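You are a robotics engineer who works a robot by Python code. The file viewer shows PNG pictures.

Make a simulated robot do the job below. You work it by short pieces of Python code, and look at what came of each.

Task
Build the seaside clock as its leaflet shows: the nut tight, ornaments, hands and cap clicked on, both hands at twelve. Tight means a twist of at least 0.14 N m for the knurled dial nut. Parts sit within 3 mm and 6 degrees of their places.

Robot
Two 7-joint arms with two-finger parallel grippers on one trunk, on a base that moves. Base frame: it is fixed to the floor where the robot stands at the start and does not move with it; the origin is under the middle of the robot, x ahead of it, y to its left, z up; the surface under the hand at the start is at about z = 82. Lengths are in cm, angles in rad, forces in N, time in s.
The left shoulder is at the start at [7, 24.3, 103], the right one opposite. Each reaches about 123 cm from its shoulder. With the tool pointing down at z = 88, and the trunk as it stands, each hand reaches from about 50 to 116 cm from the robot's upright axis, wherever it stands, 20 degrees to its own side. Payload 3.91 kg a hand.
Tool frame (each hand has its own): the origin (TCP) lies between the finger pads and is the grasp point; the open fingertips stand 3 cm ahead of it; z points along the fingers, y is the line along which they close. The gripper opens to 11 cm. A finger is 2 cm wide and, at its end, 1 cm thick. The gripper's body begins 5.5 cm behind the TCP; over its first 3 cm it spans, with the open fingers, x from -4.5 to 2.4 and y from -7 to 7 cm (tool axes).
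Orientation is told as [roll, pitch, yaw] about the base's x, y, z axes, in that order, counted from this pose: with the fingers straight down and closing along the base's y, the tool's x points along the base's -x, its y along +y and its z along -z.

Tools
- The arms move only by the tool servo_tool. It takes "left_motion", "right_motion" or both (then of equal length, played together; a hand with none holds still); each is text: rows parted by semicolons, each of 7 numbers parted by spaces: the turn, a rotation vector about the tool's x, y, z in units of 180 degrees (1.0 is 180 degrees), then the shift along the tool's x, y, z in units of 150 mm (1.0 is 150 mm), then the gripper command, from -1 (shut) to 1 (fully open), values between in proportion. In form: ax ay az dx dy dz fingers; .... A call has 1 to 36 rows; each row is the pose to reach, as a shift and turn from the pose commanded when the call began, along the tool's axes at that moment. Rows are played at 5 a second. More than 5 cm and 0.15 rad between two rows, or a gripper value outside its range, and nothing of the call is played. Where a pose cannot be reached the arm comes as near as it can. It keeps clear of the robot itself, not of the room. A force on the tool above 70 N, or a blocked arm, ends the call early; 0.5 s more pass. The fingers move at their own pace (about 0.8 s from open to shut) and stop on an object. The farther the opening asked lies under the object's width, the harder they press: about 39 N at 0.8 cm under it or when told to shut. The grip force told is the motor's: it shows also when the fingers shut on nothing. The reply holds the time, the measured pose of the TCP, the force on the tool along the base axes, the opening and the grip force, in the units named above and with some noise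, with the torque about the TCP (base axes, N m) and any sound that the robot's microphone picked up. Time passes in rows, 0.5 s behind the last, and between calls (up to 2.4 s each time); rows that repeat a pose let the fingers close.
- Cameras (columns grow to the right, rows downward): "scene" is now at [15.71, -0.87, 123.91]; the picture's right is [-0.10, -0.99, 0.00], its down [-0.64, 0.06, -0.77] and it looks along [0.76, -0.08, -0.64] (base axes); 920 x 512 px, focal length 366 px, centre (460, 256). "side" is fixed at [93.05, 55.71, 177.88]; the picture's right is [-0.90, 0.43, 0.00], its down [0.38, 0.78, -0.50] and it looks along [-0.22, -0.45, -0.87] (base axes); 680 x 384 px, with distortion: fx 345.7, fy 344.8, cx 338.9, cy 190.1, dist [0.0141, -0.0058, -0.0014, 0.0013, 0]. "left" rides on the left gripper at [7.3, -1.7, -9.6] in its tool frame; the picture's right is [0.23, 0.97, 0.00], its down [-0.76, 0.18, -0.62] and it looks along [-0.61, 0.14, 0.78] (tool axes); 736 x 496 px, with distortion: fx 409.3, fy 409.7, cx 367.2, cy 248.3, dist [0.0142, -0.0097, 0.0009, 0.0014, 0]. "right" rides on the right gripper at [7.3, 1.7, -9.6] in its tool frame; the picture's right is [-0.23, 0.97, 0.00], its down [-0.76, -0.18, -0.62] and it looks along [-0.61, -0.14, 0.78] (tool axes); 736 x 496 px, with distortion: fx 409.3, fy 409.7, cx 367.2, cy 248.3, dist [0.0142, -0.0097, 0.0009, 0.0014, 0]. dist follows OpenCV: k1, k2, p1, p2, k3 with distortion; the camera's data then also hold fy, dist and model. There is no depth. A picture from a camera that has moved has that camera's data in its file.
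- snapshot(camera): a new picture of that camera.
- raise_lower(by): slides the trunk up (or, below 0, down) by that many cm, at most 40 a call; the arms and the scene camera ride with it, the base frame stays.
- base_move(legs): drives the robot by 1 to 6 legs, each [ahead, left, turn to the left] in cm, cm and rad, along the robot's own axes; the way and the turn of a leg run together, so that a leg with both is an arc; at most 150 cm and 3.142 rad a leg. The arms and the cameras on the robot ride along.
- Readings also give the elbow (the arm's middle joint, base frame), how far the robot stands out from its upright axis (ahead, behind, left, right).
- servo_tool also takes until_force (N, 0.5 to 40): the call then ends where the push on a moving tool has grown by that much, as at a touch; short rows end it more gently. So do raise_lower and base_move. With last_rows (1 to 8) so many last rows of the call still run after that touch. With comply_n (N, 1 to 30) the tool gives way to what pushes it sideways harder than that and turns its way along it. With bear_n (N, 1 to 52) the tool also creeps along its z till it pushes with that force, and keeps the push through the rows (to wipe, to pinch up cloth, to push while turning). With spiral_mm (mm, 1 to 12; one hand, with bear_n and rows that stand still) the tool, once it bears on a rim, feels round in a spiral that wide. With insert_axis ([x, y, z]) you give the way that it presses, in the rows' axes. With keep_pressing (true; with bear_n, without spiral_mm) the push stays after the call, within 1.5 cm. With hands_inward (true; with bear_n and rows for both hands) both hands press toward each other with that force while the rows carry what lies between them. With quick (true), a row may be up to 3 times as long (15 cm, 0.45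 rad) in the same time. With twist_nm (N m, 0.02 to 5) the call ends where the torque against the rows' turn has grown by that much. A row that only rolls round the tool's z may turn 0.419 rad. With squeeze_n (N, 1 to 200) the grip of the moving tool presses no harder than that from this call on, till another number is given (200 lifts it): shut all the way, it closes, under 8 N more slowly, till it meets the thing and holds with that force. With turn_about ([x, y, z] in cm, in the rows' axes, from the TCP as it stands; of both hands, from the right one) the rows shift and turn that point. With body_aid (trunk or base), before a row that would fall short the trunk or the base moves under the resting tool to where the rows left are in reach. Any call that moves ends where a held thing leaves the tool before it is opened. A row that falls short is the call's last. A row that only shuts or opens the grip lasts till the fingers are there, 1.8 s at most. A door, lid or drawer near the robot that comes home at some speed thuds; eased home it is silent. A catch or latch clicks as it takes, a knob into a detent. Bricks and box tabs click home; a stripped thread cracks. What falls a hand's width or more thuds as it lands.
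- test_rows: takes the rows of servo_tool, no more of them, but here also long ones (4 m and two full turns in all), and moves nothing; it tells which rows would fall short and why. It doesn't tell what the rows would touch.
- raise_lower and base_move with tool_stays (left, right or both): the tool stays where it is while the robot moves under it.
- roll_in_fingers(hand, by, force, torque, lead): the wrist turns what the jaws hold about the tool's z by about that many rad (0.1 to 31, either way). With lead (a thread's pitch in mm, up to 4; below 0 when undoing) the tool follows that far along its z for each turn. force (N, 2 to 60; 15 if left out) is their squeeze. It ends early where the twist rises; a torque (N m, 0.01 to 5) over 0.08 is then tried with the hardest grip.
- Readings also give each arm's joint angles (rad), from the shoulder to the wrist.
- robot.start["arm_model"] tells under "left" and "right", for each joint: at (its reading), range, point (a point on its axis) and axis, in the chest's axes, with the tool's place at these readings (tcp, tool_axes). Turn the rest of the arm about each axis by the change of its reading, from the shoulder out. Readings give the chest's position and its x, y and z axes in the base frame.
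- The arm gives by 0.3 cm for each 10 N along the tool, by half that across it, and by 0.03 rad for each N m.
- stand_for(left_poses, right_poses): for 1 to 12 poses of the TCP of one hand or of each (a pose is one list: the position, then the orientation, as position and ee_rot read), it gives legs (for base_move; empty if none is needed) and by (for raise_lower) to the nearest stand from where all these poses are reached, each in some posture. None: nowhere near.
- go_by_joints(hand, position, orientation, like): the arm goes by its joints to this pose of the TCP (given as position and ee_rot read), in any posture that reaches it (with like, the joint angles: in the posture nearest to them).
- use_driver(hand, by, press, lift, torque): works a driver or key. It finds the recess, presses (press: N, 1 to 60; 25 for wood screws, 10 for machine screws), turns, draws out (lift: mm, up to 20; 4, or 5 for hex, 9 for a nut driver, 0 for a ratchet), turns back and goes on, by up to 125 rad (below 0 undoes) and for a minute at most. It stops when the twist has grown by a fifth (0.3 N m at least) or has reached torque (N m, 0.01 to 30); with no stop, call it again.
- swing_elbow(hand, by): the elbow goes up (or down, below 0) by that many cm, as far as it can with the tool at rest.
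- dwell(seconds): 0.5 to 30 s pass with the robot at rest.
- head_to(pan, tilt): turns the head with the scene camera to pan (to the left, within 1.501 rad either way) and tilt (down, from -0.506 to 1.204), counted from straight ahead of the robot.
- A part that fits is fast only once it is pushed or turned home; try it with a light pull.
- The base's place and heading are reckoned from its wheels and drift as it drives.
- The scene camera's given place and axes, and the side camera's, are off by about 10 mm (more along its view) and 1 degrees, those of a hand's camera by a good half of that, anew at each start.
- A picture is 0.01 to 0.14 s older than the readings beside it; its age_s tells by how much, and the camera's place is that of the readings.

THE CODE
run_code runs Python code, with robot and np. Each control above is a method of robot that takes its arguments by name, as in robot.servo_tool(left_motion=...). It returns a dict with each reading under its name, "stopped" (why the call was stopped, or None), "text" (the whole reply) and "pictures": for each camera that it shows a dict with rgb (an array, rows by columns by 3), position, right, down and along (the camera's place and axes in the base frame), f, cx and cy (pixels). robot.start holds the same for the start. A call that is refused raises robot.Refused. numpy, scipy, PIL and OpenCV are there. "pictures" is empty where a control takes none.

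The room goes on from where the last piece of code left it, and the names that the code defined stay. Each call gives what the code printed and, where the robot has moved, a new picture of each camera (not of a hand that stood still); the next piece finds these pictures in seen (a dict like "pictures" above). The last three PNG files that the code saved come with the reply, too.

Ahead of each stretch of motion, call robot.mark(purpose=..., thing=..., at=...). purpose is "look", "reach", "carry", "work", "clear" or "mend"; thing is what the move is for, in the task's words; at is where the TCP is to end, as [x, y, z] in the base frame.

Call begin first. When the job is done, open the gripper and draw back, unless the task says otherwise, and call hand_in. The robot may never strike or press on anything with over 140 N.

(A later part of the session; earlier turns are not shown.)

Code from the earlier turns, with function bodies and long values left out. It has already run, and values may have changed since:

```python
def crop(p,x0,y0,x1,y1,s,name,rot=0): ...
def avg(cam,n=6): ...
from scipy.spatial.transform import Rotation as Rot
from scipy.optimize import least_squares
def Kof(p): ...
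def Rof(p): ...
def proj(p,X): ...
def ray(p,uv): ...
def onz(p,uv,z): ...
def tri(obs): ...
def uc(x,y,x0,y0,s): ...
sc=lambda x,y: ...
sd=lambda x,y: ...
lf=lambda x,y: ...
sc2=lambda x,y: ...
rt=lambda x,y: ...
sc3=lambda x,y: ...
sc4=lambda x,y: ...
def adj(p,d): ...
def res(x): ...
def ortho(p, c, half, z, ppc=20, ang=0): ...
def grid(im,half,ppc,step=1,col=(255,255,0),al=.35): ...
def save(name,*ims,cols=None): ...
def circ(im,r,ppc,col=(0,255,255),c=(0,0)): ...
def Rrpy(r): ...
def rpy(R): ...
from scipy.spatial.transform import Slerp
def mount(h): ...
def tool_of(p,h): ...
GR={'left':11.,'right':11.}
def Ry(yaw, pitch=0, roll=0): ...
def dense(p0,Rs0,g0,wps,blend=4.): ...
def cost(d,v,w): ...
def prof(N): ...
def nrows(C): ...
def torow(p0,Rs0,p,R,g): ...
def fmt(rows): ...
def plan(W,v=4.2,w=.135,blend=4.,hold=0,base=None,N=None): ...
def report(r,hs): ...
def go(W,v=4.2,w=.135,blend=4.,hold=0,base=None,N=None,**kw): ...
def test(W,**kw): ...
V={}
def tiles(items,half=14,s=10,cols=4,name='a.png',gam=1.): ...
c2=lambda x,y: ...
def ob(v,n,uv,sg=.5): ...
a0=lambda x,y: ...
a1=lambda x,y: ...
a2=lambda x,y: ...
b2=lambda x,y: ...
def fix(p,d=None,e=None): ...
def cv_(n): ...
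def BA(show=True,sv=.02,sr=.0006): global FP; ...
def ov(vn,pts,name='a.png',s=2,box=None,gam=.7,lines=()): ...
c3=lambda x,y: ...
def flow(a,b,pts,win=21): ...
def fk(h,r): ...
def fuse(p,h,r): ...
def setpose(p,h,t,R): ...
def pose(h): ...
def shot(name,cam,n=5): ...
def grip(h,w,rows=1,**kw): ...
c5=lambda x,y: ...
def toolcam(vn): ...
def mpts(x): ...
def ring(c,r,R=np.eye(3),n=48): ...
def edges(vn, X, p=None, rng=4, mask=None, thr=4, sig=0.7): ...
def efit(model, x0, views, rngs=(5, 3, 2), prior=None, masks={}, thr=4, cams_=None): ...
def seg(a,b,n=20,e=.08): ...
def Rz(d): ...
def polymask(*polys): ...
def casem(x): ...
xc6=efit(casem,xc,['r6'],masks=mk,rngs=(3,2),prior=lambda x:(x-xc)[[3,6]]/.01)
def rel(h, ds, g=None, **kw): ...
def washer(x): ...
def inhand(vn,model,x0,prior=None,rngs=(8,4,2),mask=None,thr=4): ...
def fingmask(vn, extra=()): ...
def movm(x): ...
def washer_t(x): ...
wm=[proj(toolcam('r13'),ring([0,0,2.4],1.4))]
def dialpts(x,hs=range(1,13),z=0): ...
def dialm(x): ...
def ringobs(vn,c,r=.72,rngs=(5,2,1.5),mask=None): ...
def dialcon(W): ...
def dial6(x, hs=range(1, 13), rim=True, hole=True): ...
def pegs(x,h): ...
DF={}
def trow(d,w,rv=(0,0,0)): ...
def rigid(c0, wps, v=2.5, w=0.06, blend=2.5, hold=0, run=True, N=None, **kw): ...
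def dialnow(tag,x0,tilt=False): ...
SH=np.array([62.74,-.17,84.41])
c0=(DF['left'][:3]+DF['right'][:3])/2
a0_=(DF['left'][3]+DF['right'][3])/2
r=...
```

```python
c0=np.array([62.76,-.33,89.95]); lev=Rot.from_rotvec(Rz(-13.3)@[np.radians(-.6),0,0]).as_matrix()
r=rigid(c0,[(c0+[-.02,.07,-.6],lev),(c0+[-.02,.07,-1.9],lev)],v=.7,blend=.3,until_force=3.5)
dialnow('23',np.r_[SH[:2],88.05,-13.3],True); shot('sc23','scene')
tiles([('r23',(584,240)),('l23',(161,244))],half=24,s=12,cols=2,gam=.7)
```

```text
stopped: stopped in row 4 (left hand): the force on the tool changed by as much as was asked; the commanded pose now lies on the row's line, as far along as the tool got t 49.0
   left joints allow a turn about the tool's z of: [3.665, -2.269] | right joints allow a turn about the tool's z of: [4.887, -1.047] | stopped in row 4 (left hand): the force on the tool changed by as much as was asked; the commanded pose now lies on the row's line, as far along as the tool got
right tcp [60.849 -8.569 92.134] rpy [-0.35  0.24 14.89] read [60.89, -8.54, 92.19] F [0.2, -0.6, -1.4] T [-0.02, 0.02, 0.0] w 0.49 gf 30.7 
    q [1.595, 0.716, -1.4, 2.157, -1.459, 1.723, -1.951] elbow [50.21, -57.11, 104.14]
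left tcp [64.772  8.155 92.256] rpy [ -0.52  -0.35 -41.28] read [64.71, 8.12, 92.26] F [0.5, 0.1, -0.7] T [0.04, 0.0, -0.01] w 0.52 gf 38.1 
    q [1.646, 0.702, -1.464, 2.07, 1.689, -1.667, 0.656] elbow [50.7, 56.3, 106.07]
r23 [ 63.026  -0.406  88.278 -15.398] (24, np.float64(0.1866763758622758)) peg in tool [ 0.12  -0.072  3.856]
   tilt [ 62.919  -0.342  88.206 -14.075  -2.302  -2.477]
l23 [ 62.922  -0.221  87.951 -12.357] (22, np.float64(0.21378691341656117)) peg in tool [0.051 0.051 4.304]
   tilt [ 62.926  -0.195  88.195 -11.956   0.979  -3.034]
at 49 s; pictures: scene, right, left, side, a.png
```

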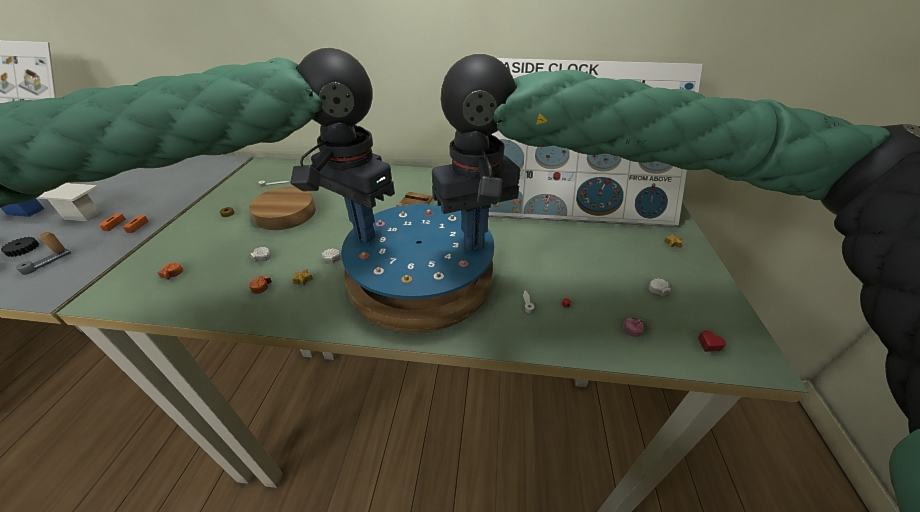

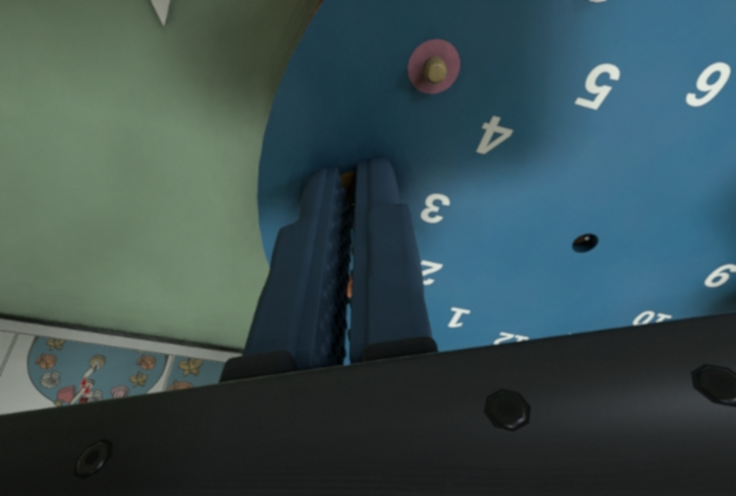

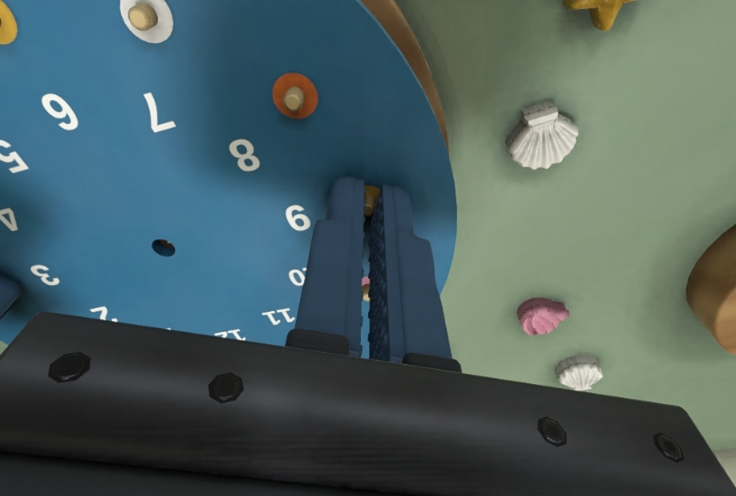

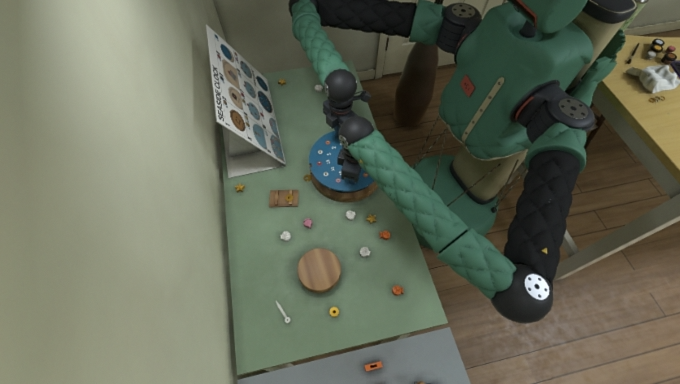

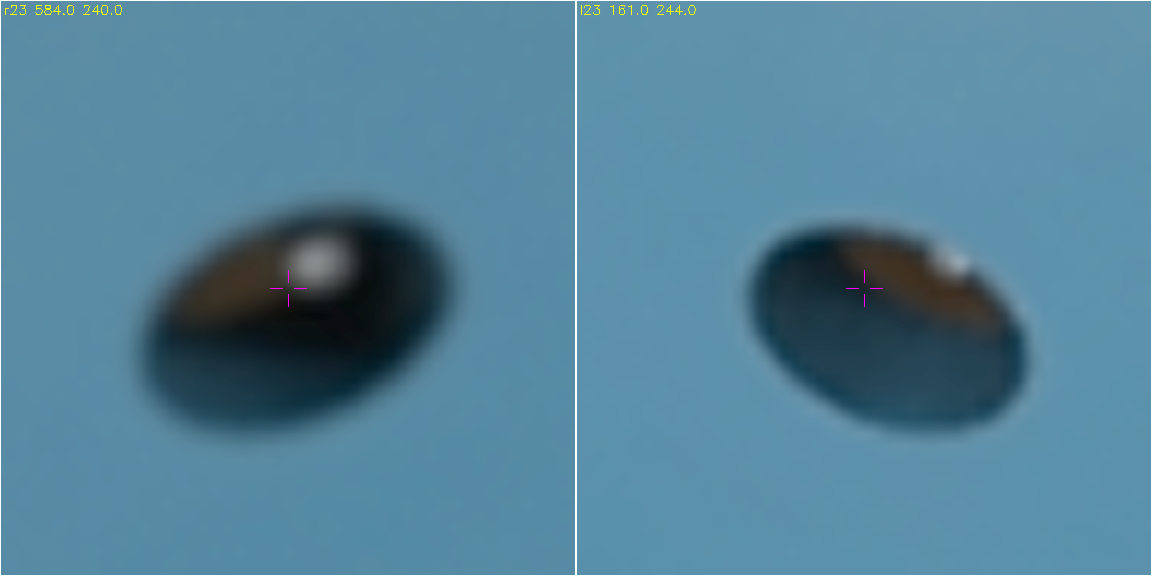

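```python
def holeoff(tag,uvr,uvl,z):
    C={}
    for h,uv in [('r',uvr),('l',uvl)]:
        vn=h+tag; hu=(584.8,242.6) if h=='r' else (163,247.4); c=onz(cv_(vn),hu,z)
        x=efit(lambda x:[ring([x[0],x[1],z],.435,n=40)],c[:2],[vn],rngs=(3,1.5)); C[h]=(np.r_[x,z],uv,vn)
    s=least_squares(lambda d:np.concatenate([proj(cv_(vn),c+d)[0]-uv for c,uv,vn in C.values()]),np.zeros(3))
    print('hole',[c[0] for c in C.values()],'tip - hole',s.x,s.fun.round(2)); return s.x,np.mean([c[0] for c in C.values()],0)
d,c0=holeoff('23',(584+(321-288)/12,240+(262-288)/12),(161+(951-864)/12,244+(260-288)/12),89.13)
for h in ['right','left']:
    vn=h[0]+'23'; print(efit(dial6,np.r_[c0,-13.3,0,0],[vn],masks={vn:fingmask(vn)},rngs=(5,3,1.5)),efit.info)
```

```text
hole [array([62.739, -0.236, 89.13 ]), array([62.792, -0.193, 89.13 ])] tip - hole [-0.034  0.175 -0.262] [-0.02  0.11 -0.03 -0.12]
[ 62.764  -0.211  89.095 -13.019   0.223   1.954] (79, np.float64(0.07956712040163699))
[ 62.812  -0.212  89.106 -12.895   0.42    0.978] (108, np.float64(0.11799755060783543))
at 49 s; pictures: none, as the robot has not moved
```

```python
T=Rz(-.28)@Rot.from_rotvec([0,np.radians(-.6),0]).as_matrix()
r=rigid(c0,[(c0+[-.02,.13,-.3],T),(c0+[-.02,.13,-1.3],T)],v=.6,blend=.15,until_force=6)
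shot('r24','right');shot('l24','left')
for h in ['right','left']:
    vn=h[0]+'24'; DF[h]=efit(lambda x:dial6(x,hole=False),np.r_[c0+[0,.15,-1.3],-13.3,0.3,1],[vn],masks={vn:fingmask(vn)},rngs=(6,3,1.5)); print(DF[h],efit.info)
tiles([('r24',(586,246)),('l24',(161,250))],half=24,s=12,cols=2,gam=.7)
```

```text
stopped: None t 50.2
   left joints allow a turn about the tool's z of: [3.491, -2.269] | right joints allow a turn about the tool's z of: [4.887, -1.047]
right tcp [60.775 -8.532 90.797] rpy [-0.71 -0.03 14.79] read [60.78, -8.58, 90.8] F [-1.1, -3.0, -2.2] T [-0.07, 0.02, -0.07] w 0.49 gf 30.5 
    q [1.58, 0.716, -1.41, 2.162, -1.487, 1.714, -1.948] elbow [50.1, -56.91, 103.66]
left tcp [64.85   8.194 90.867] rpy [ -0.3   -0.64 -41.18] read [64.82, 8.2, 90.87] F [0.4, 2.9, 0.2] T [0.02, 0.0, 0.04] w 0.52 gf 39.1 
    q [1.63, 0.705, -1.473, 2.075, 1.662, -1.653, 0.658] elbow [50.41, 56.48, 105.49]
[ 62.77   -0.205  87.809 -13.442   0.34    1.232] (54, np.float64(0.09703921500428525))
[ 62.849  -0.176  87.753 -13.248   0.07    0.46 ] (83, np.float64(0.09717032313751744))
at 50 s; pictures: scene, right, left, side, a.png
```

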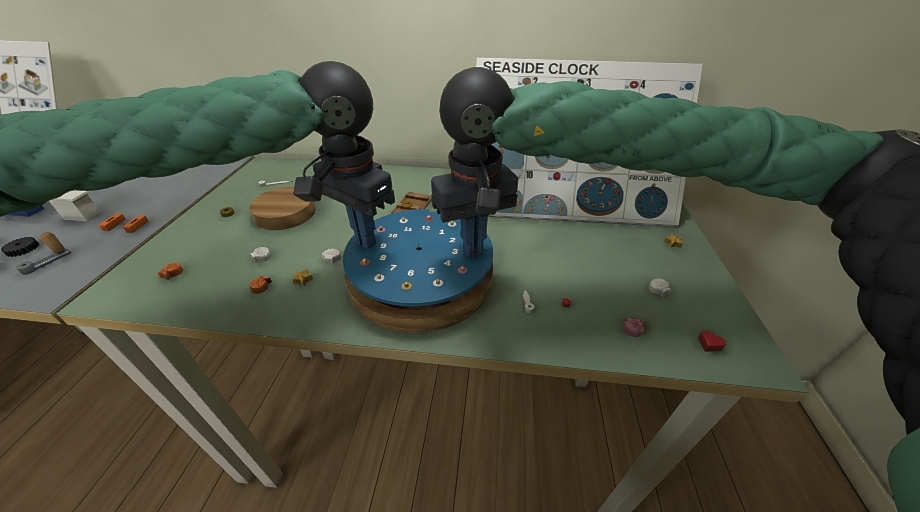

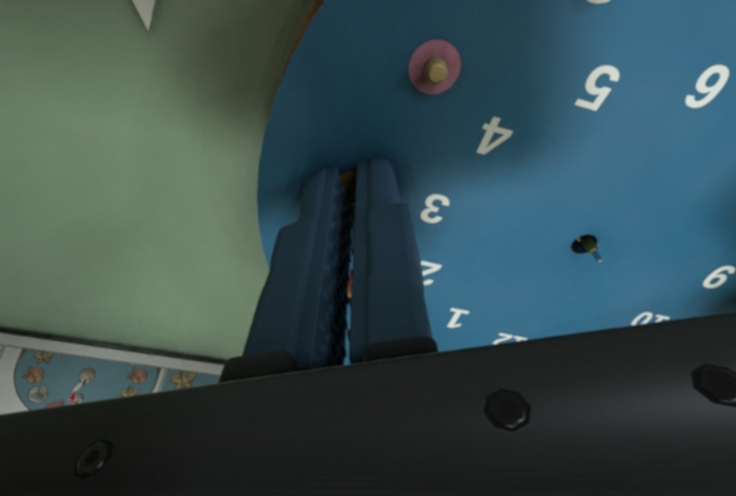

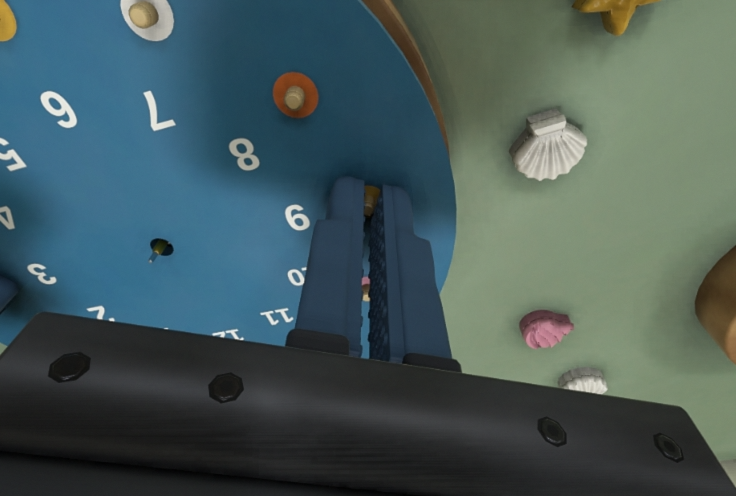

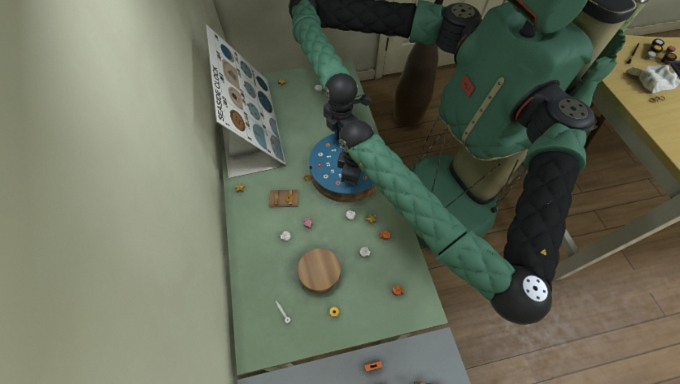

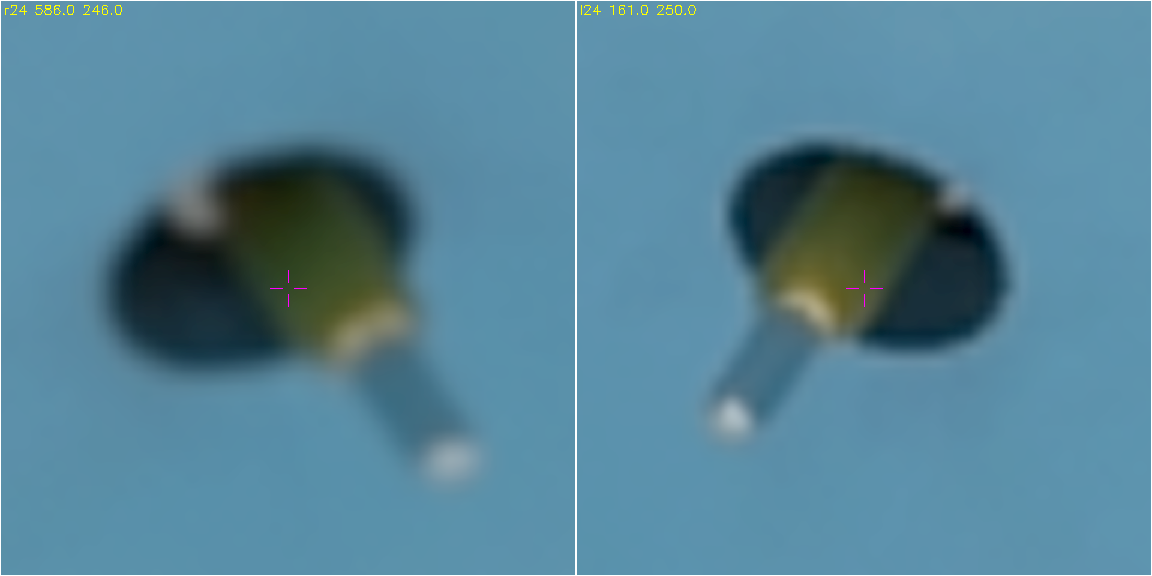

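```python
def tipoff(tag,hr,hl,tr,tl,z):
    C=[(onz(cv_(h+tag),hu,z),np.array(tu),h+tag) for h,hu,tu in [('r',hr,tr),('l',hl,tl)]]
    s=least_squares(lambda d:np.concatenate([proj(cv_(vn),c+d)[0]-uv for c,uv,vn in C]),np.zeros(3))
    print('hole',[c[0] for c in C],'tip - hole',s.x,s.fun.round(2)); return s.x,np.mean([c[0] for c in C],0)
TR=lambda x,y:np.array([586+(x-288)/12,246+(y-288)/12]); TL=lambda x,y:np.array([161+(x-864)/12,250+(y-288)/12])
d,c0=tipoff('24',TR(263,260),TL(868,247),TR(452,459),TL(732,418),87.78)
d2,_=tipoff('24',TR(263,260),TL(868,247),TR(374,338),TL(802,313),87.78)
```

```text
hole [array([62.724, -0.236, 87.78 ]), array([62.812, -0.134, 87.78 ])] tip - hole [-0.096  0.087  1.034] [ 0.01 -0.03  0.01  0.03]
hole [array([62.724, -0.236, 87.78 ]), array([62.812, -0.134, 87.78 ])] tip - hole [-0.1    0.086  0.5  ] [-0.03  0.12 -0.03 -0.13]
at 50 s; pictures: none, as the robot has not moved
```

```python
dd=np.array([-.07,.07,0])
r=rigid(c0,[(c0+dd+[0,0,-.1],0),(c0+dd+[0,0,-1.5],0)],v=.35,blend=.05,until_force=4.5)
shot('r25','right');shot('l25','left')
for h in ['right','left']:
    vn=h[0]+'25'; t,R=pose(h); DF[h]=efit(lambda x:dial6(x,hole=False),np.r_[c0[:2]+dd[:2],t[2]-3.05,-13.3,0.3,1],[vn],masks={vn:fingmask(vn)},rngs=(6,3,1.5)); print(DF[h],efit.info)
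tiles([('r25',(596,256)),('l25',(153,258))],half=36,s=8,cols=2,gam=.7)
```

```text
stopped: stopped in row 6 (left hand): the force on the tool changed by as much as was asked; the commanded pose now lies on the row's line, as far along as the tool got t 51.9
   left joints allow a turn about the tool's z of: [3.491, -2.269] | right joints allow a turn about the tool's z of: [4.887, -1.047] | stopped in row 6 (left hand): the force on the tool changed by as much as was asked; the commanded pose now lies on the row's line, as far along as the tool got
right tcp [60.674 -8.415 89.731] rpy [-0.85 -0.   14.7 ] read [60.67, -8.41, 89.71] F [-0.8, -2.9, -0.3] T [-0.04, 0.01, -0.06] w 0.49 gf 31.1 
    q [1.567, 0.714, -1.419, 2.168, -1.504, 1.71, -1.943] elbow [50.35, -56.79, 102.89]
left tcp [64.665  8.266 89.785] rpy [ -0.11  -0.69 -41.28] read [64.64, 8.21, 89.79] F [0.6, 3.3, -1.2] T [0.1, -0.01, -0.04] w 0.5 gf 38.3 
    q [1.616, 0.707, -1.48, 2.08, 1.646, -1.646, 0.658] elbow [50.85, 56.4, 104.74]
[ 62.672  -0.095  86.75  -13.477   0.291   1.014] (55, np.float64(0.09867152049515444))
[ 62.657  -0.09   86.685 -13.404  -0.155  -0.152] (81, np.float64(0.07985299429604922))
at 52 s; pictures: scene, right, left, side, a.png
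```

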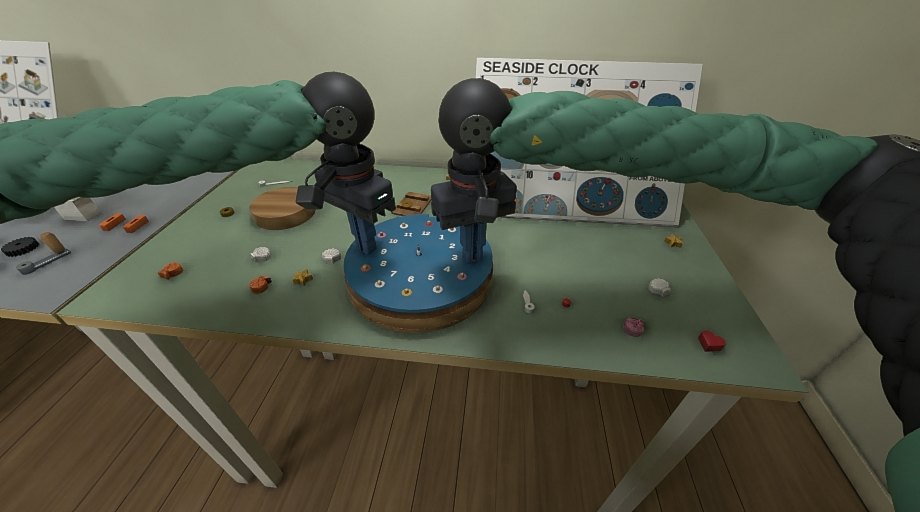

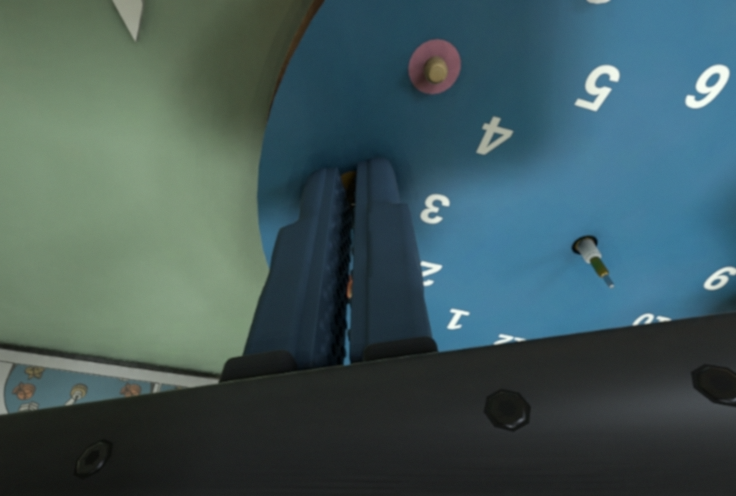

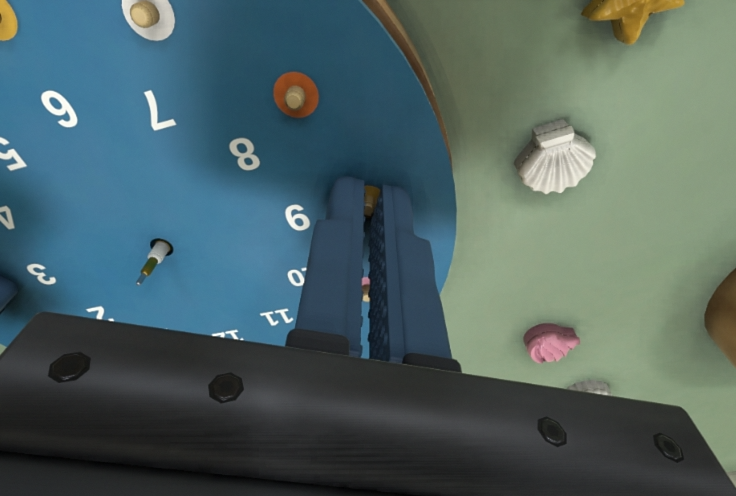

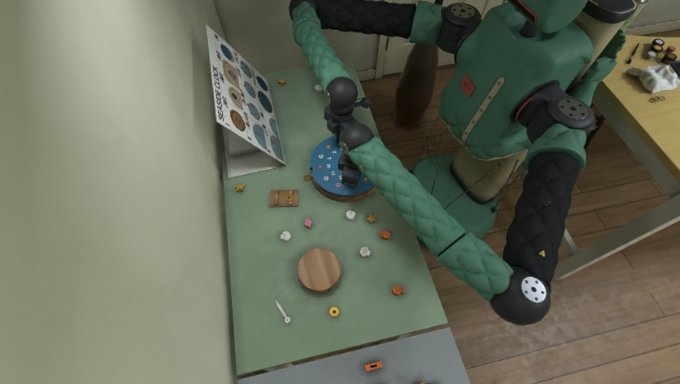

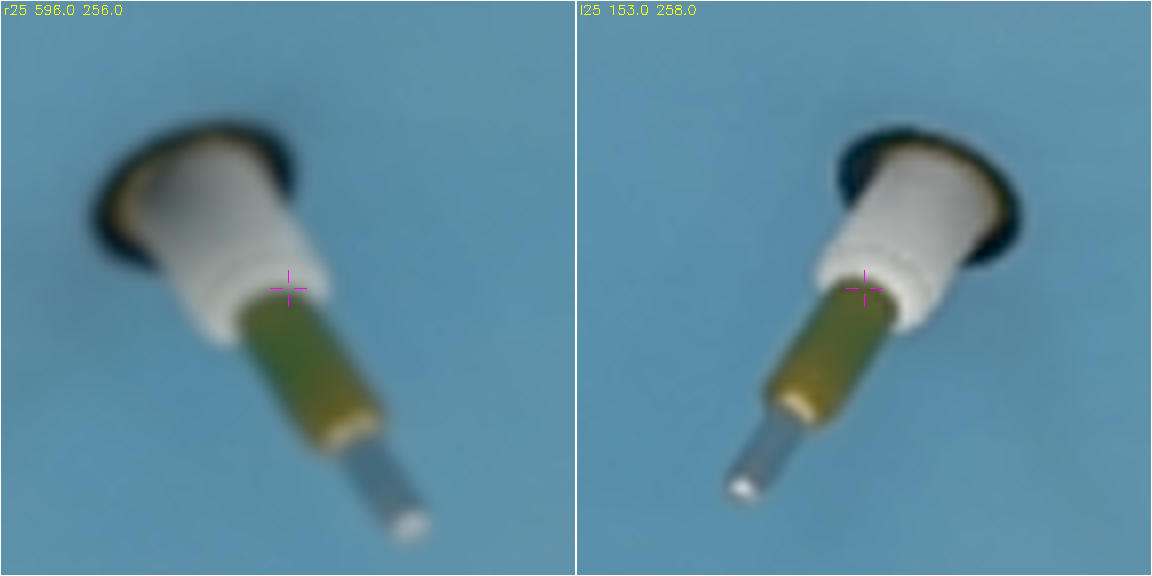

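```python
TR=lambda x,y:np.array([596+(x-288)/8,256+(y-288)/8]); TL=lambda x,y:np.array([153+(x-864)/8,258+(y-288)/8])
d,c0=tipoff('25',TR(192,197),TL(930,198),TR(409,524),TL(743,488),86.72)
r=rigid(c0,[(c0+[0,0,-1.75],0)],v=.4,until_force=6.5)
shot('r26','right');shot('l26','left');shot('sc26','scene');shot('si26','side')
for h in ['right','left']:
    vn=h[0]+'26'; t,R=pose(h); DF[h]=efit(lambda x:dial6(x,hole=False),np.r_[c0[:2],t[2]-3.05,-13.3,0.,.5],[vn],masks={vn:fingmask(vn)},rngs=(6,3,1.5)); print(DF[h],efit.info)
crop(V['sc26'],335,200,505,340,8,'a.png'); crop(V['si26'],295,130,385,210,12,'b.png')
```

```text
hole [array([62.658, -0.13 , 86.72 ]), array([62.61, -0.02, 86.72])] tip - hole [0.    0.025 2.119] [ 0.02 -0.09  0.02  0.1 ]
stopped: stopped in row 5 (left hand): the force on the tool changed by as much as was asked; the commanded pose now lies on the row's line, as far along as the tool got t 53.5
   left joints allow a turn about the tool's z of: [3.491, -2.269] | right joints allow a turn about the tool's z of: [4.887, -1.047] | stopped in row 5 (left hand): the force on the tool changed by as much as was asked; the commanded pose now lies on the row's line, as far along as the tool got
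right tcp [60.482 -8.475 88.585] rpy [-0.62 -0.57 14.6 ] read [60.47, -8.48, 88.63] F [0.3, 1.0, -0.2] T [-0.01, 0.03, 0.01] w 0.49 gf 30.5 
    q [1.552, 0.719, -1.424, 2.175, -1.529, 1.695, -1.941] elbow [49.98, -57.19, 102.02]
left tcp [64.758  8.324 88.616] rpy [ -0.19  -0.7  -41.29] read [64.77, 8.31, 88.66] F [-0.2, -0.4, -0.9] T [0.03, -0.02, 0.01] w 0.49 gf 38.2 
    q [1.602, 0.709, -1.485, 2.084, 1.628, -1.637, 0.656] elbow [50.71, 56.86, 103.99]
[ 62.558  -0.159  85.555 -13.891  -0.019   1.045] (53, np.float64(0.10375913550737206))
[ 62.713   0.009  85.11  -13.523   2.545   1.839] (69, np.float64(0.22375385638070175))
at 53 s; pictures: scene, right, left, side, a.png, b.png
```

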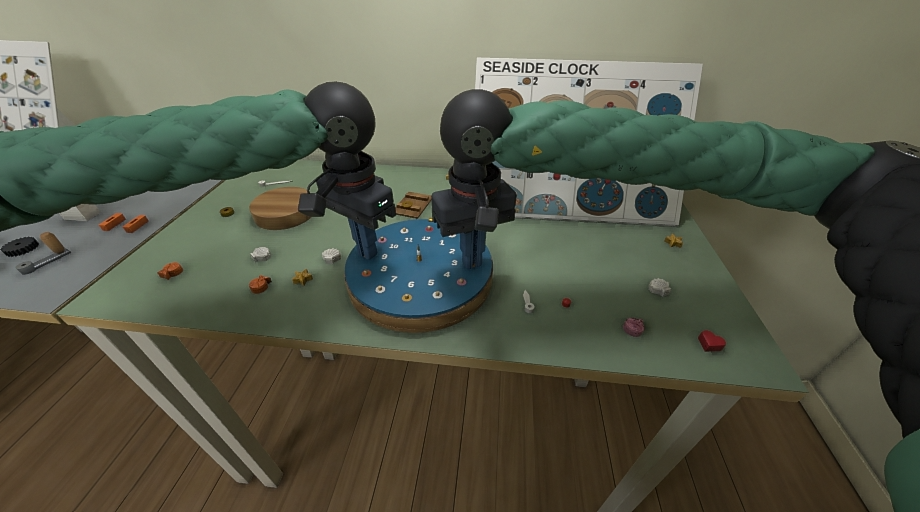

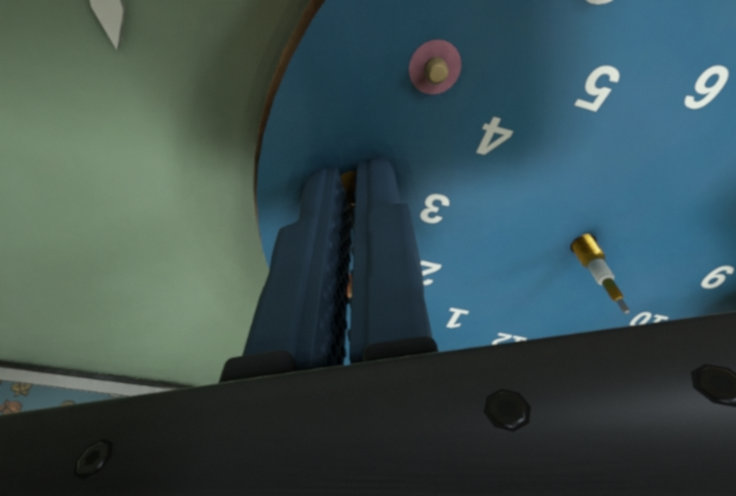

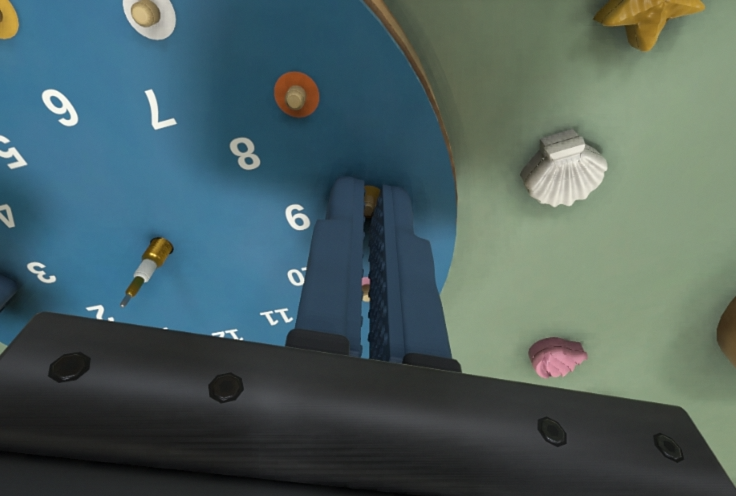

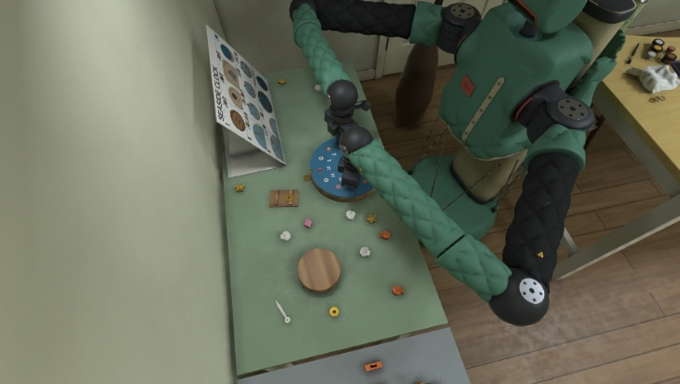

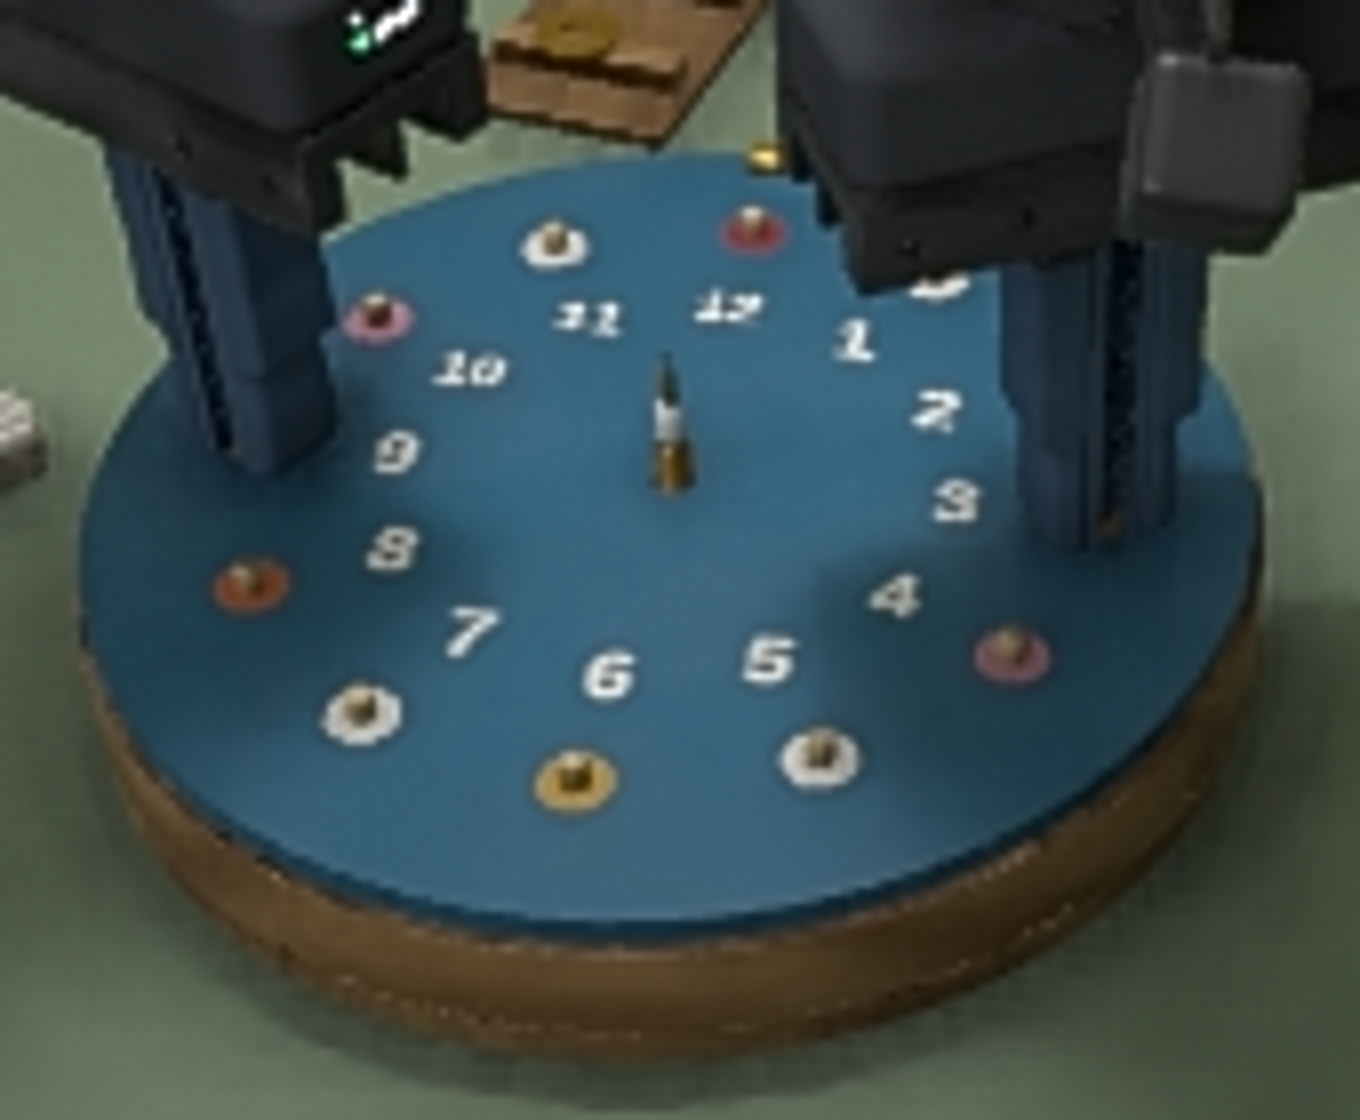

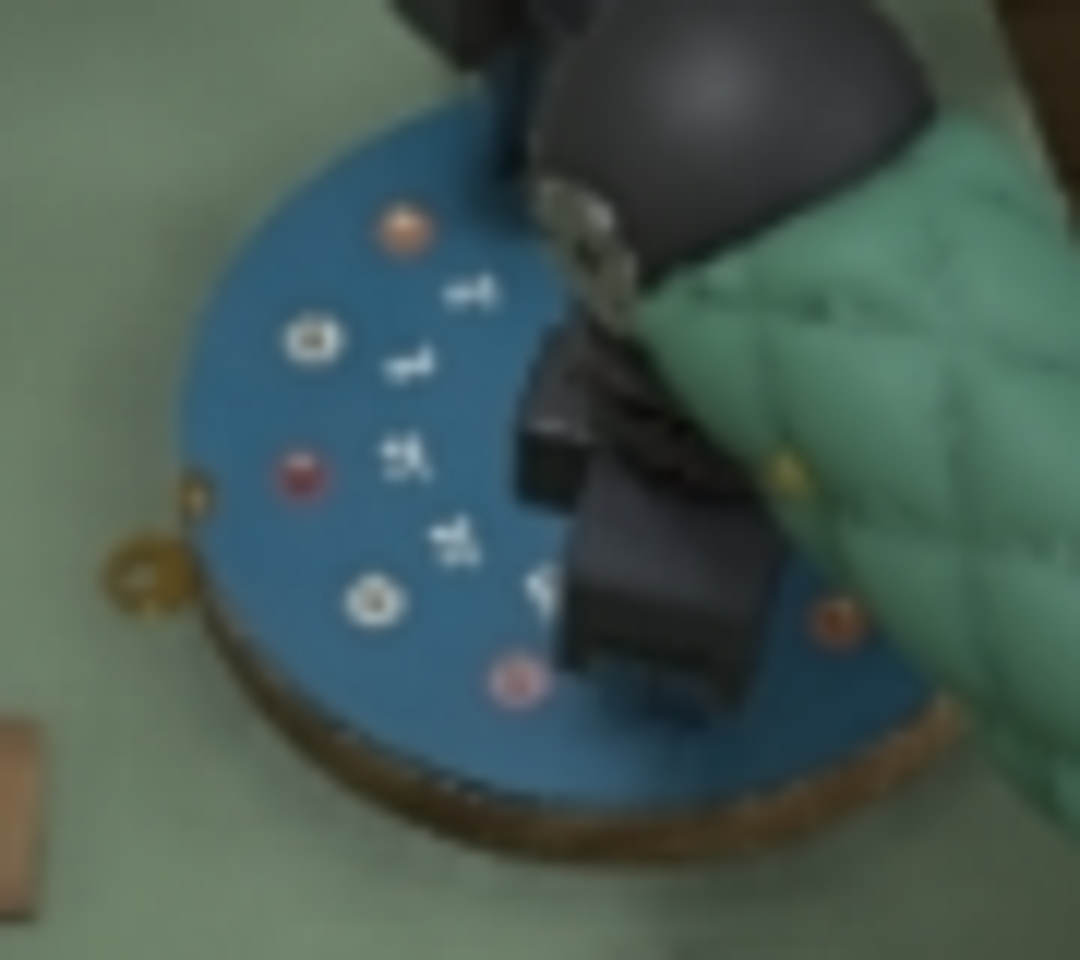

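```python
r=robot.servo_tool(right_motion=fmt([trow([0,0,z],0) for z in (.15,.3,.3)]),left_motion=fmt([trow([0,0,z],0) for z in (.15,.3,.3)])); report(r,['right','left'])
robot.mark(purpose='clear',thing='dial',at=[60.5,-8.5,93])
r=robot.servo_tool(right_motion=fmt([trow([0,0,0],2.)]),left_motion=fmt([trow([0,0,0],2.)])); GR.update(left=2.,right=2.); report(r,['right','left'])
shot('r27','right');shot('l27','left');shot('sc27','scene');shot('si27','side')
for h in ['right','left']:
    vn=h[0]+'27'; t,R=pose(h); DF[h]=efit(lambda x:dial6(x,hole=False,rim=False),np.r_[c0[:2],85.3,-13.6],[vn],masks={vn:fingmask(vn)},rngs=(6,3,1.5)); print(DF[h],efit.info)
    print(efit(lambda x:dial6(x,hole=False,rim=False),np.r_[DF[h],0,0],[vn],masks={vn:fingmask(vn)},rngs=(3,1.5)))
crop(V['sc27'],335,200,505,340,8,'a.png')
nut0=tri([(cv_('sc27'),(226.5,210.5)),(cv_('si27'),(334.3,311.7))]); print(nut0)
tiles([('sc27',(226.5,210.5)),('si27',(334.3,311.7)),('sc27',(262,183)),('si27',(287,319.5))],name='b.png')
```

```text
stopped: None t 54.1
   left joints allow a turn about the tool's z of: [3.491, -2.269] | right joints allow a turn about the tool's z of: [4.887, -1.047]
right tcp [60.512 -8.397 88.598] rpy [-0.7  -0.69 14.66] read [60.58, -8.35, 88.66] F [-0.1, -1.6, 5.2] T [-0.03, 0.0, 0.01] w 0.49 gf 31.1 
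    q [1.55, 0.719, -1.426, 2.176, -1.532, 1.693, -1.941] elbow [49.98, -57.19, 102.02]
left tcp [64.746  8.344 88.661] rpy [ -0.03  -0.78 -41.28] read [64.74, 8.29, 88.65] F [0.6, 3.9, 5.7] T [0.12, -0.07, 0.0] w 0.49 gf 38.5 
    q [1.6, 0.707, -1.487, 2.082, 1.625, -1.639, 0.658] elbow [50.71, 56.86, 103.99]
stopped: None t 56.2
   left joints allow a turn about the tool's z of: [3.491, -2.269] | right joints allow a turn about the tool's z of: [4.887, -1.047]
right tcp [60.587 -8.413 88.636] rpy [-0.62 -0.55 14.66] read [60.62, -8.33, 88.65] F [0.2, 0.7, 0.8] T [0.04, 0.0, -0.03] w 2.01 gf 0.0 
    q [1.55, 0.719, -1.424, 2.175, -1.529, 1.695, -1.941] elbow [49.98, -57.19, 102.02]
left tcp [64.807  8.411 88.566] rpy [ -0.19  -0.62 -41.31] read [64.7, 8.37, 88.63] F [0.2, -0.2, -0.7] T [0.02, 0.0, 0.0] w 1.99 gf 0.1 
    q [1.599, 0.71, -1.485, 2.084, 1.628, -1.639, 0.654] elbow [50.33, 56.66, 103.86]
[ 62.683  -0.073  85.626 -13.951] (92, np.float64(0.15792418013127654))
[ 62.673  -0.073  85.709 -13.911   0.544   0.005]
[ 62.714  -0.004  85.463 -13.846] (127, np.float64(0.0545716809870997))
[ 62.714  -0.004  85.463 -13.838   0.004  -0.027]
(array([85.76 , 39.032, 82.716]), [array([-0.2,  0.1]), array([-0.1, -0.1])])
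at 56 s; pictures: scene, right, left, side, a.png, b.png
```

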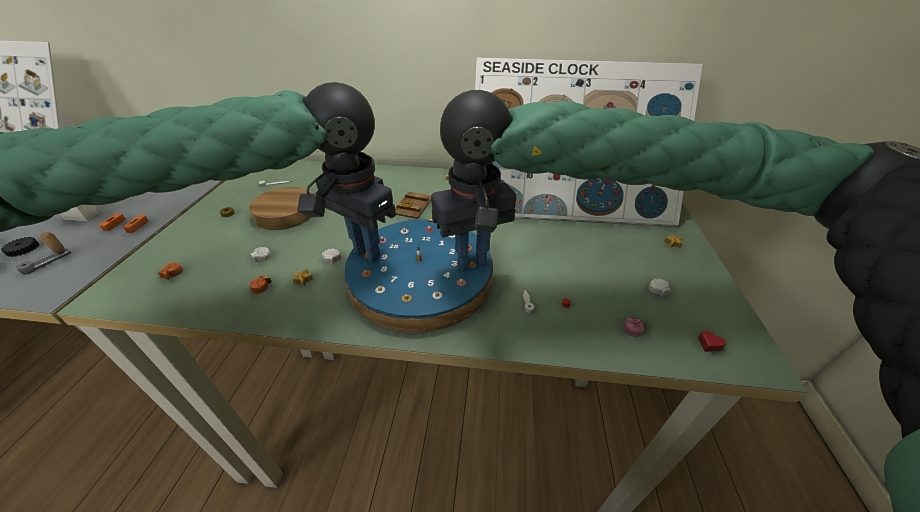

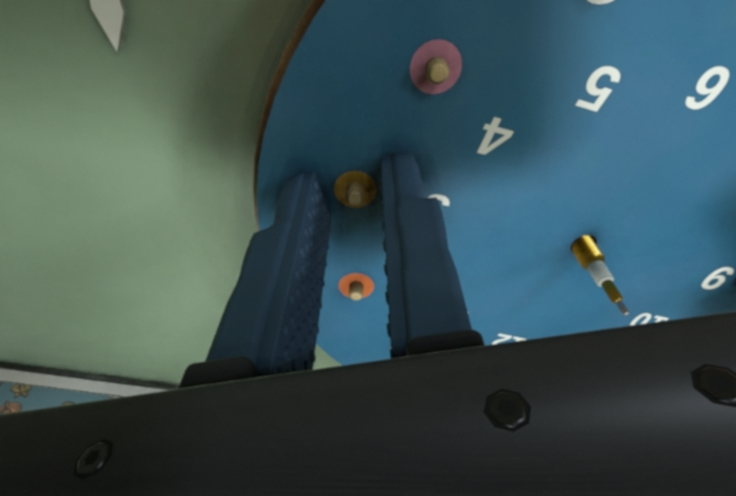

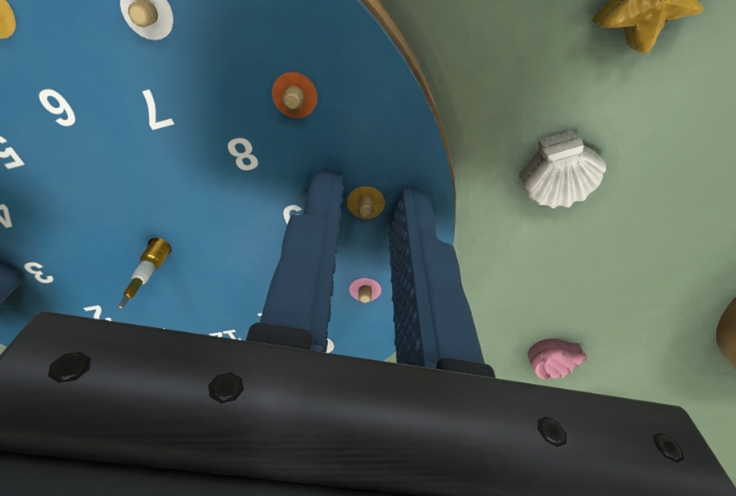

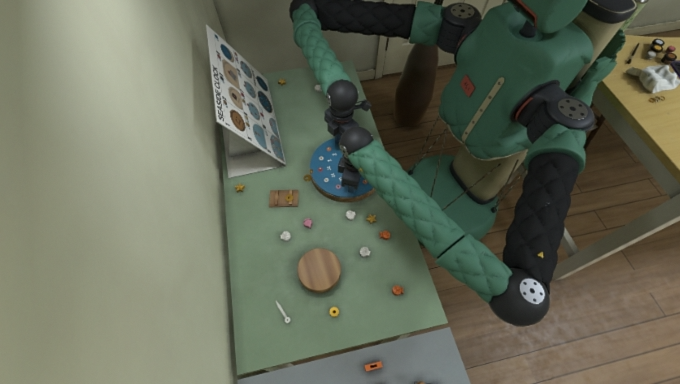

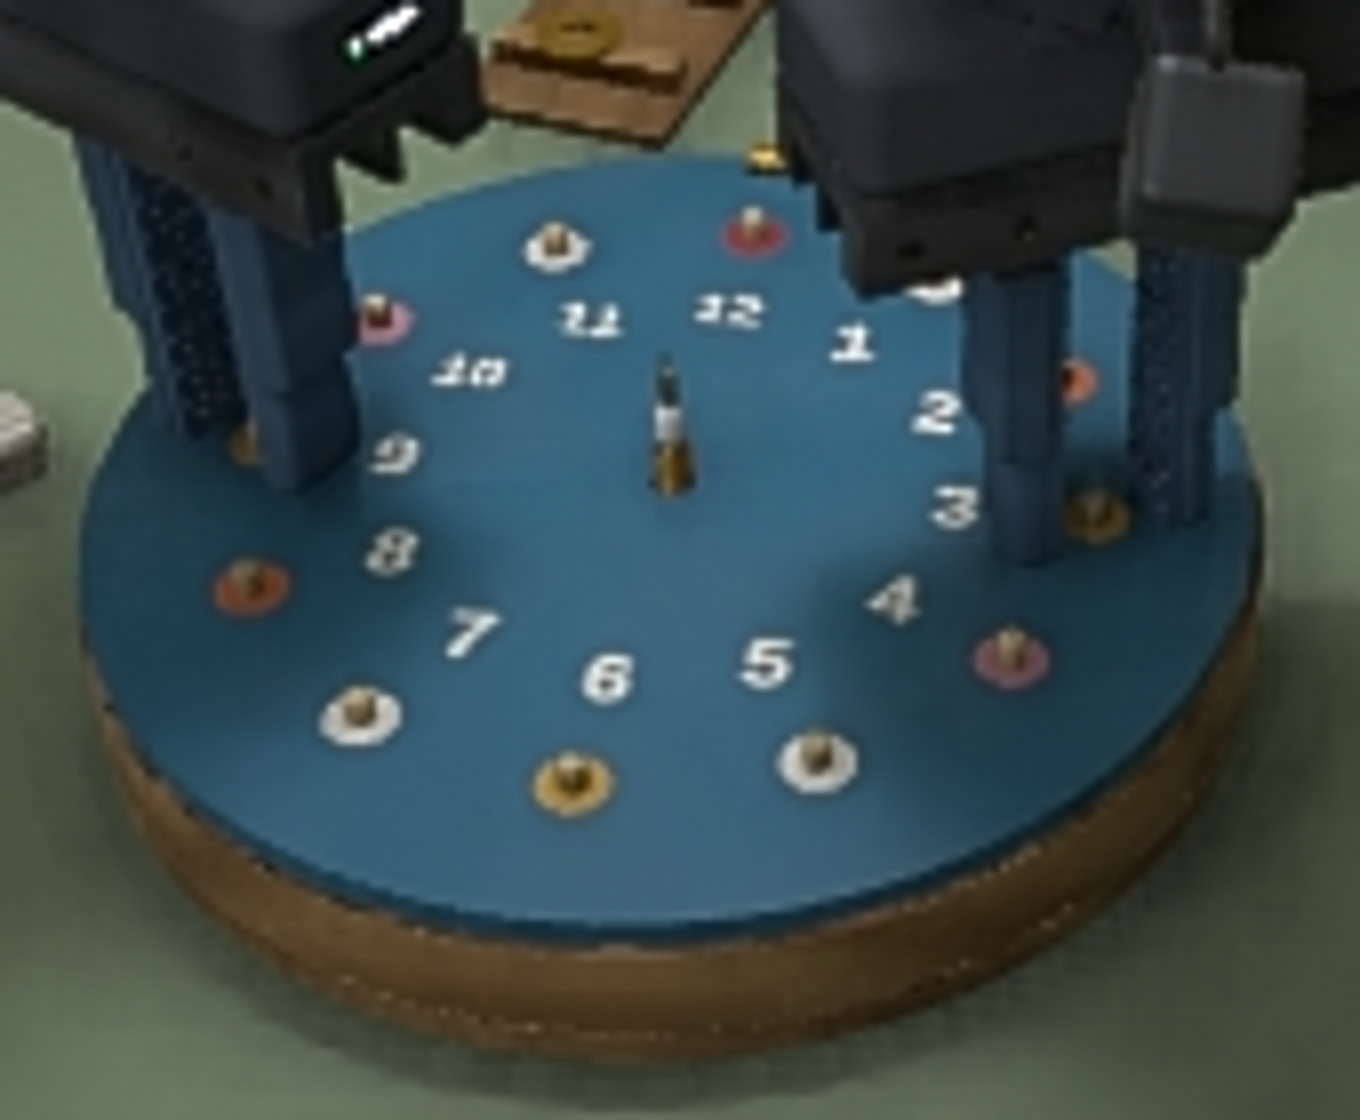

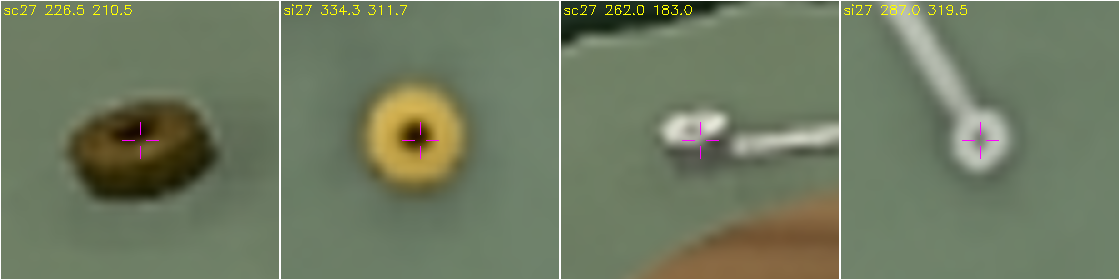

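```python
DIAL=np.array([62.70,-.04,85.52,-13.87]); bw=np.array([83.56,1.9,83.38]); nut=np.array([85.85,39.05,82.8])
tr,_=pose('right'); tl,_=pose('left')
Wp={'right':[(tr+[.3,0,4.5],Ry(5),2.2),(bw+[-2.5,-1,9],Ry(-104),2.8),(bw+[0,0,4.3],Ry(-114.3),2.8)],
    'left':[(tl+[0,.5,4.5],Ry(-41),2.5),(nut+[-1.5,-2,9.5],Ry(-32),4.),(nut+[0,0,5.5],Ry(-30),4.)]}
test(Wp,w=.145,blend=2.5)
robot.mark(purpose='reach',thing='brass washer',at=list(bw+[0,0,2.4]))
r=go(Wp,blend=2.5,w=.145,hold=1)
shot('r28','right');shot('l28','left');shot('sc28','scene');shot('si28','side')
xb=efit(washer,np.r_[bw,1.2,.435],['r28'],prior=lambda x:(x[3:]-[1.2,.435])/.002,rngs=(10,4,2),masks={'r28':fingmask('r28')}); print(xb,efit.info)
t,R=pose('right'); print('in tool',R.T@(xb[:3]-t))
ov('r28',[],s=5,box=(230,60,510,240),lines=washer(xb)); ov('l28',[nut],s=6,box=(270,90,470,250),name='b.png')
```

```text
18 rows: every row is in reach
stopped: None t 61.4
   left joints allow a turn about the tool's z of: [2.967, -2.793] | right joints allow a turn about the tool's z of: [2.967, -2.967]
right tcp [83.619  2.191 87.132] rpy [  -0.3    -0.1  -114.06] read [83.67, 2.21, 87.15] F [0.1, -0.3, 0.0] T [0.02, 0.0, -0.01] w 2.85 gf 0.1 
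    q [1.583, 0.396, -1.511, 1.534, -1.566, 1.63, -0.014] elbow [58.42, -42.0, 103.8]
left tcp [85.819 38.862 88.293] rpy [  0.07  -0.12 -30.06] read [85.76, 38.85, 88.28] F [0.7, 0.3, 1.1] T [0.0, 0.03, 0.02] w 3.92 gf 0.1 
    q [1.573, 0.927, -1.473, 1.566, 1.562, -1.662, 0.113] elbow [42.56, 65.11, 103.34]
[83.547  1.912 83.352  1.2    0.442] (76, np.float64(0.09645851156409557))
in tool [-0.277  0.068  3.78 ]
at 61 s; pictures: scene, right, left, side, a.png, b.png
```

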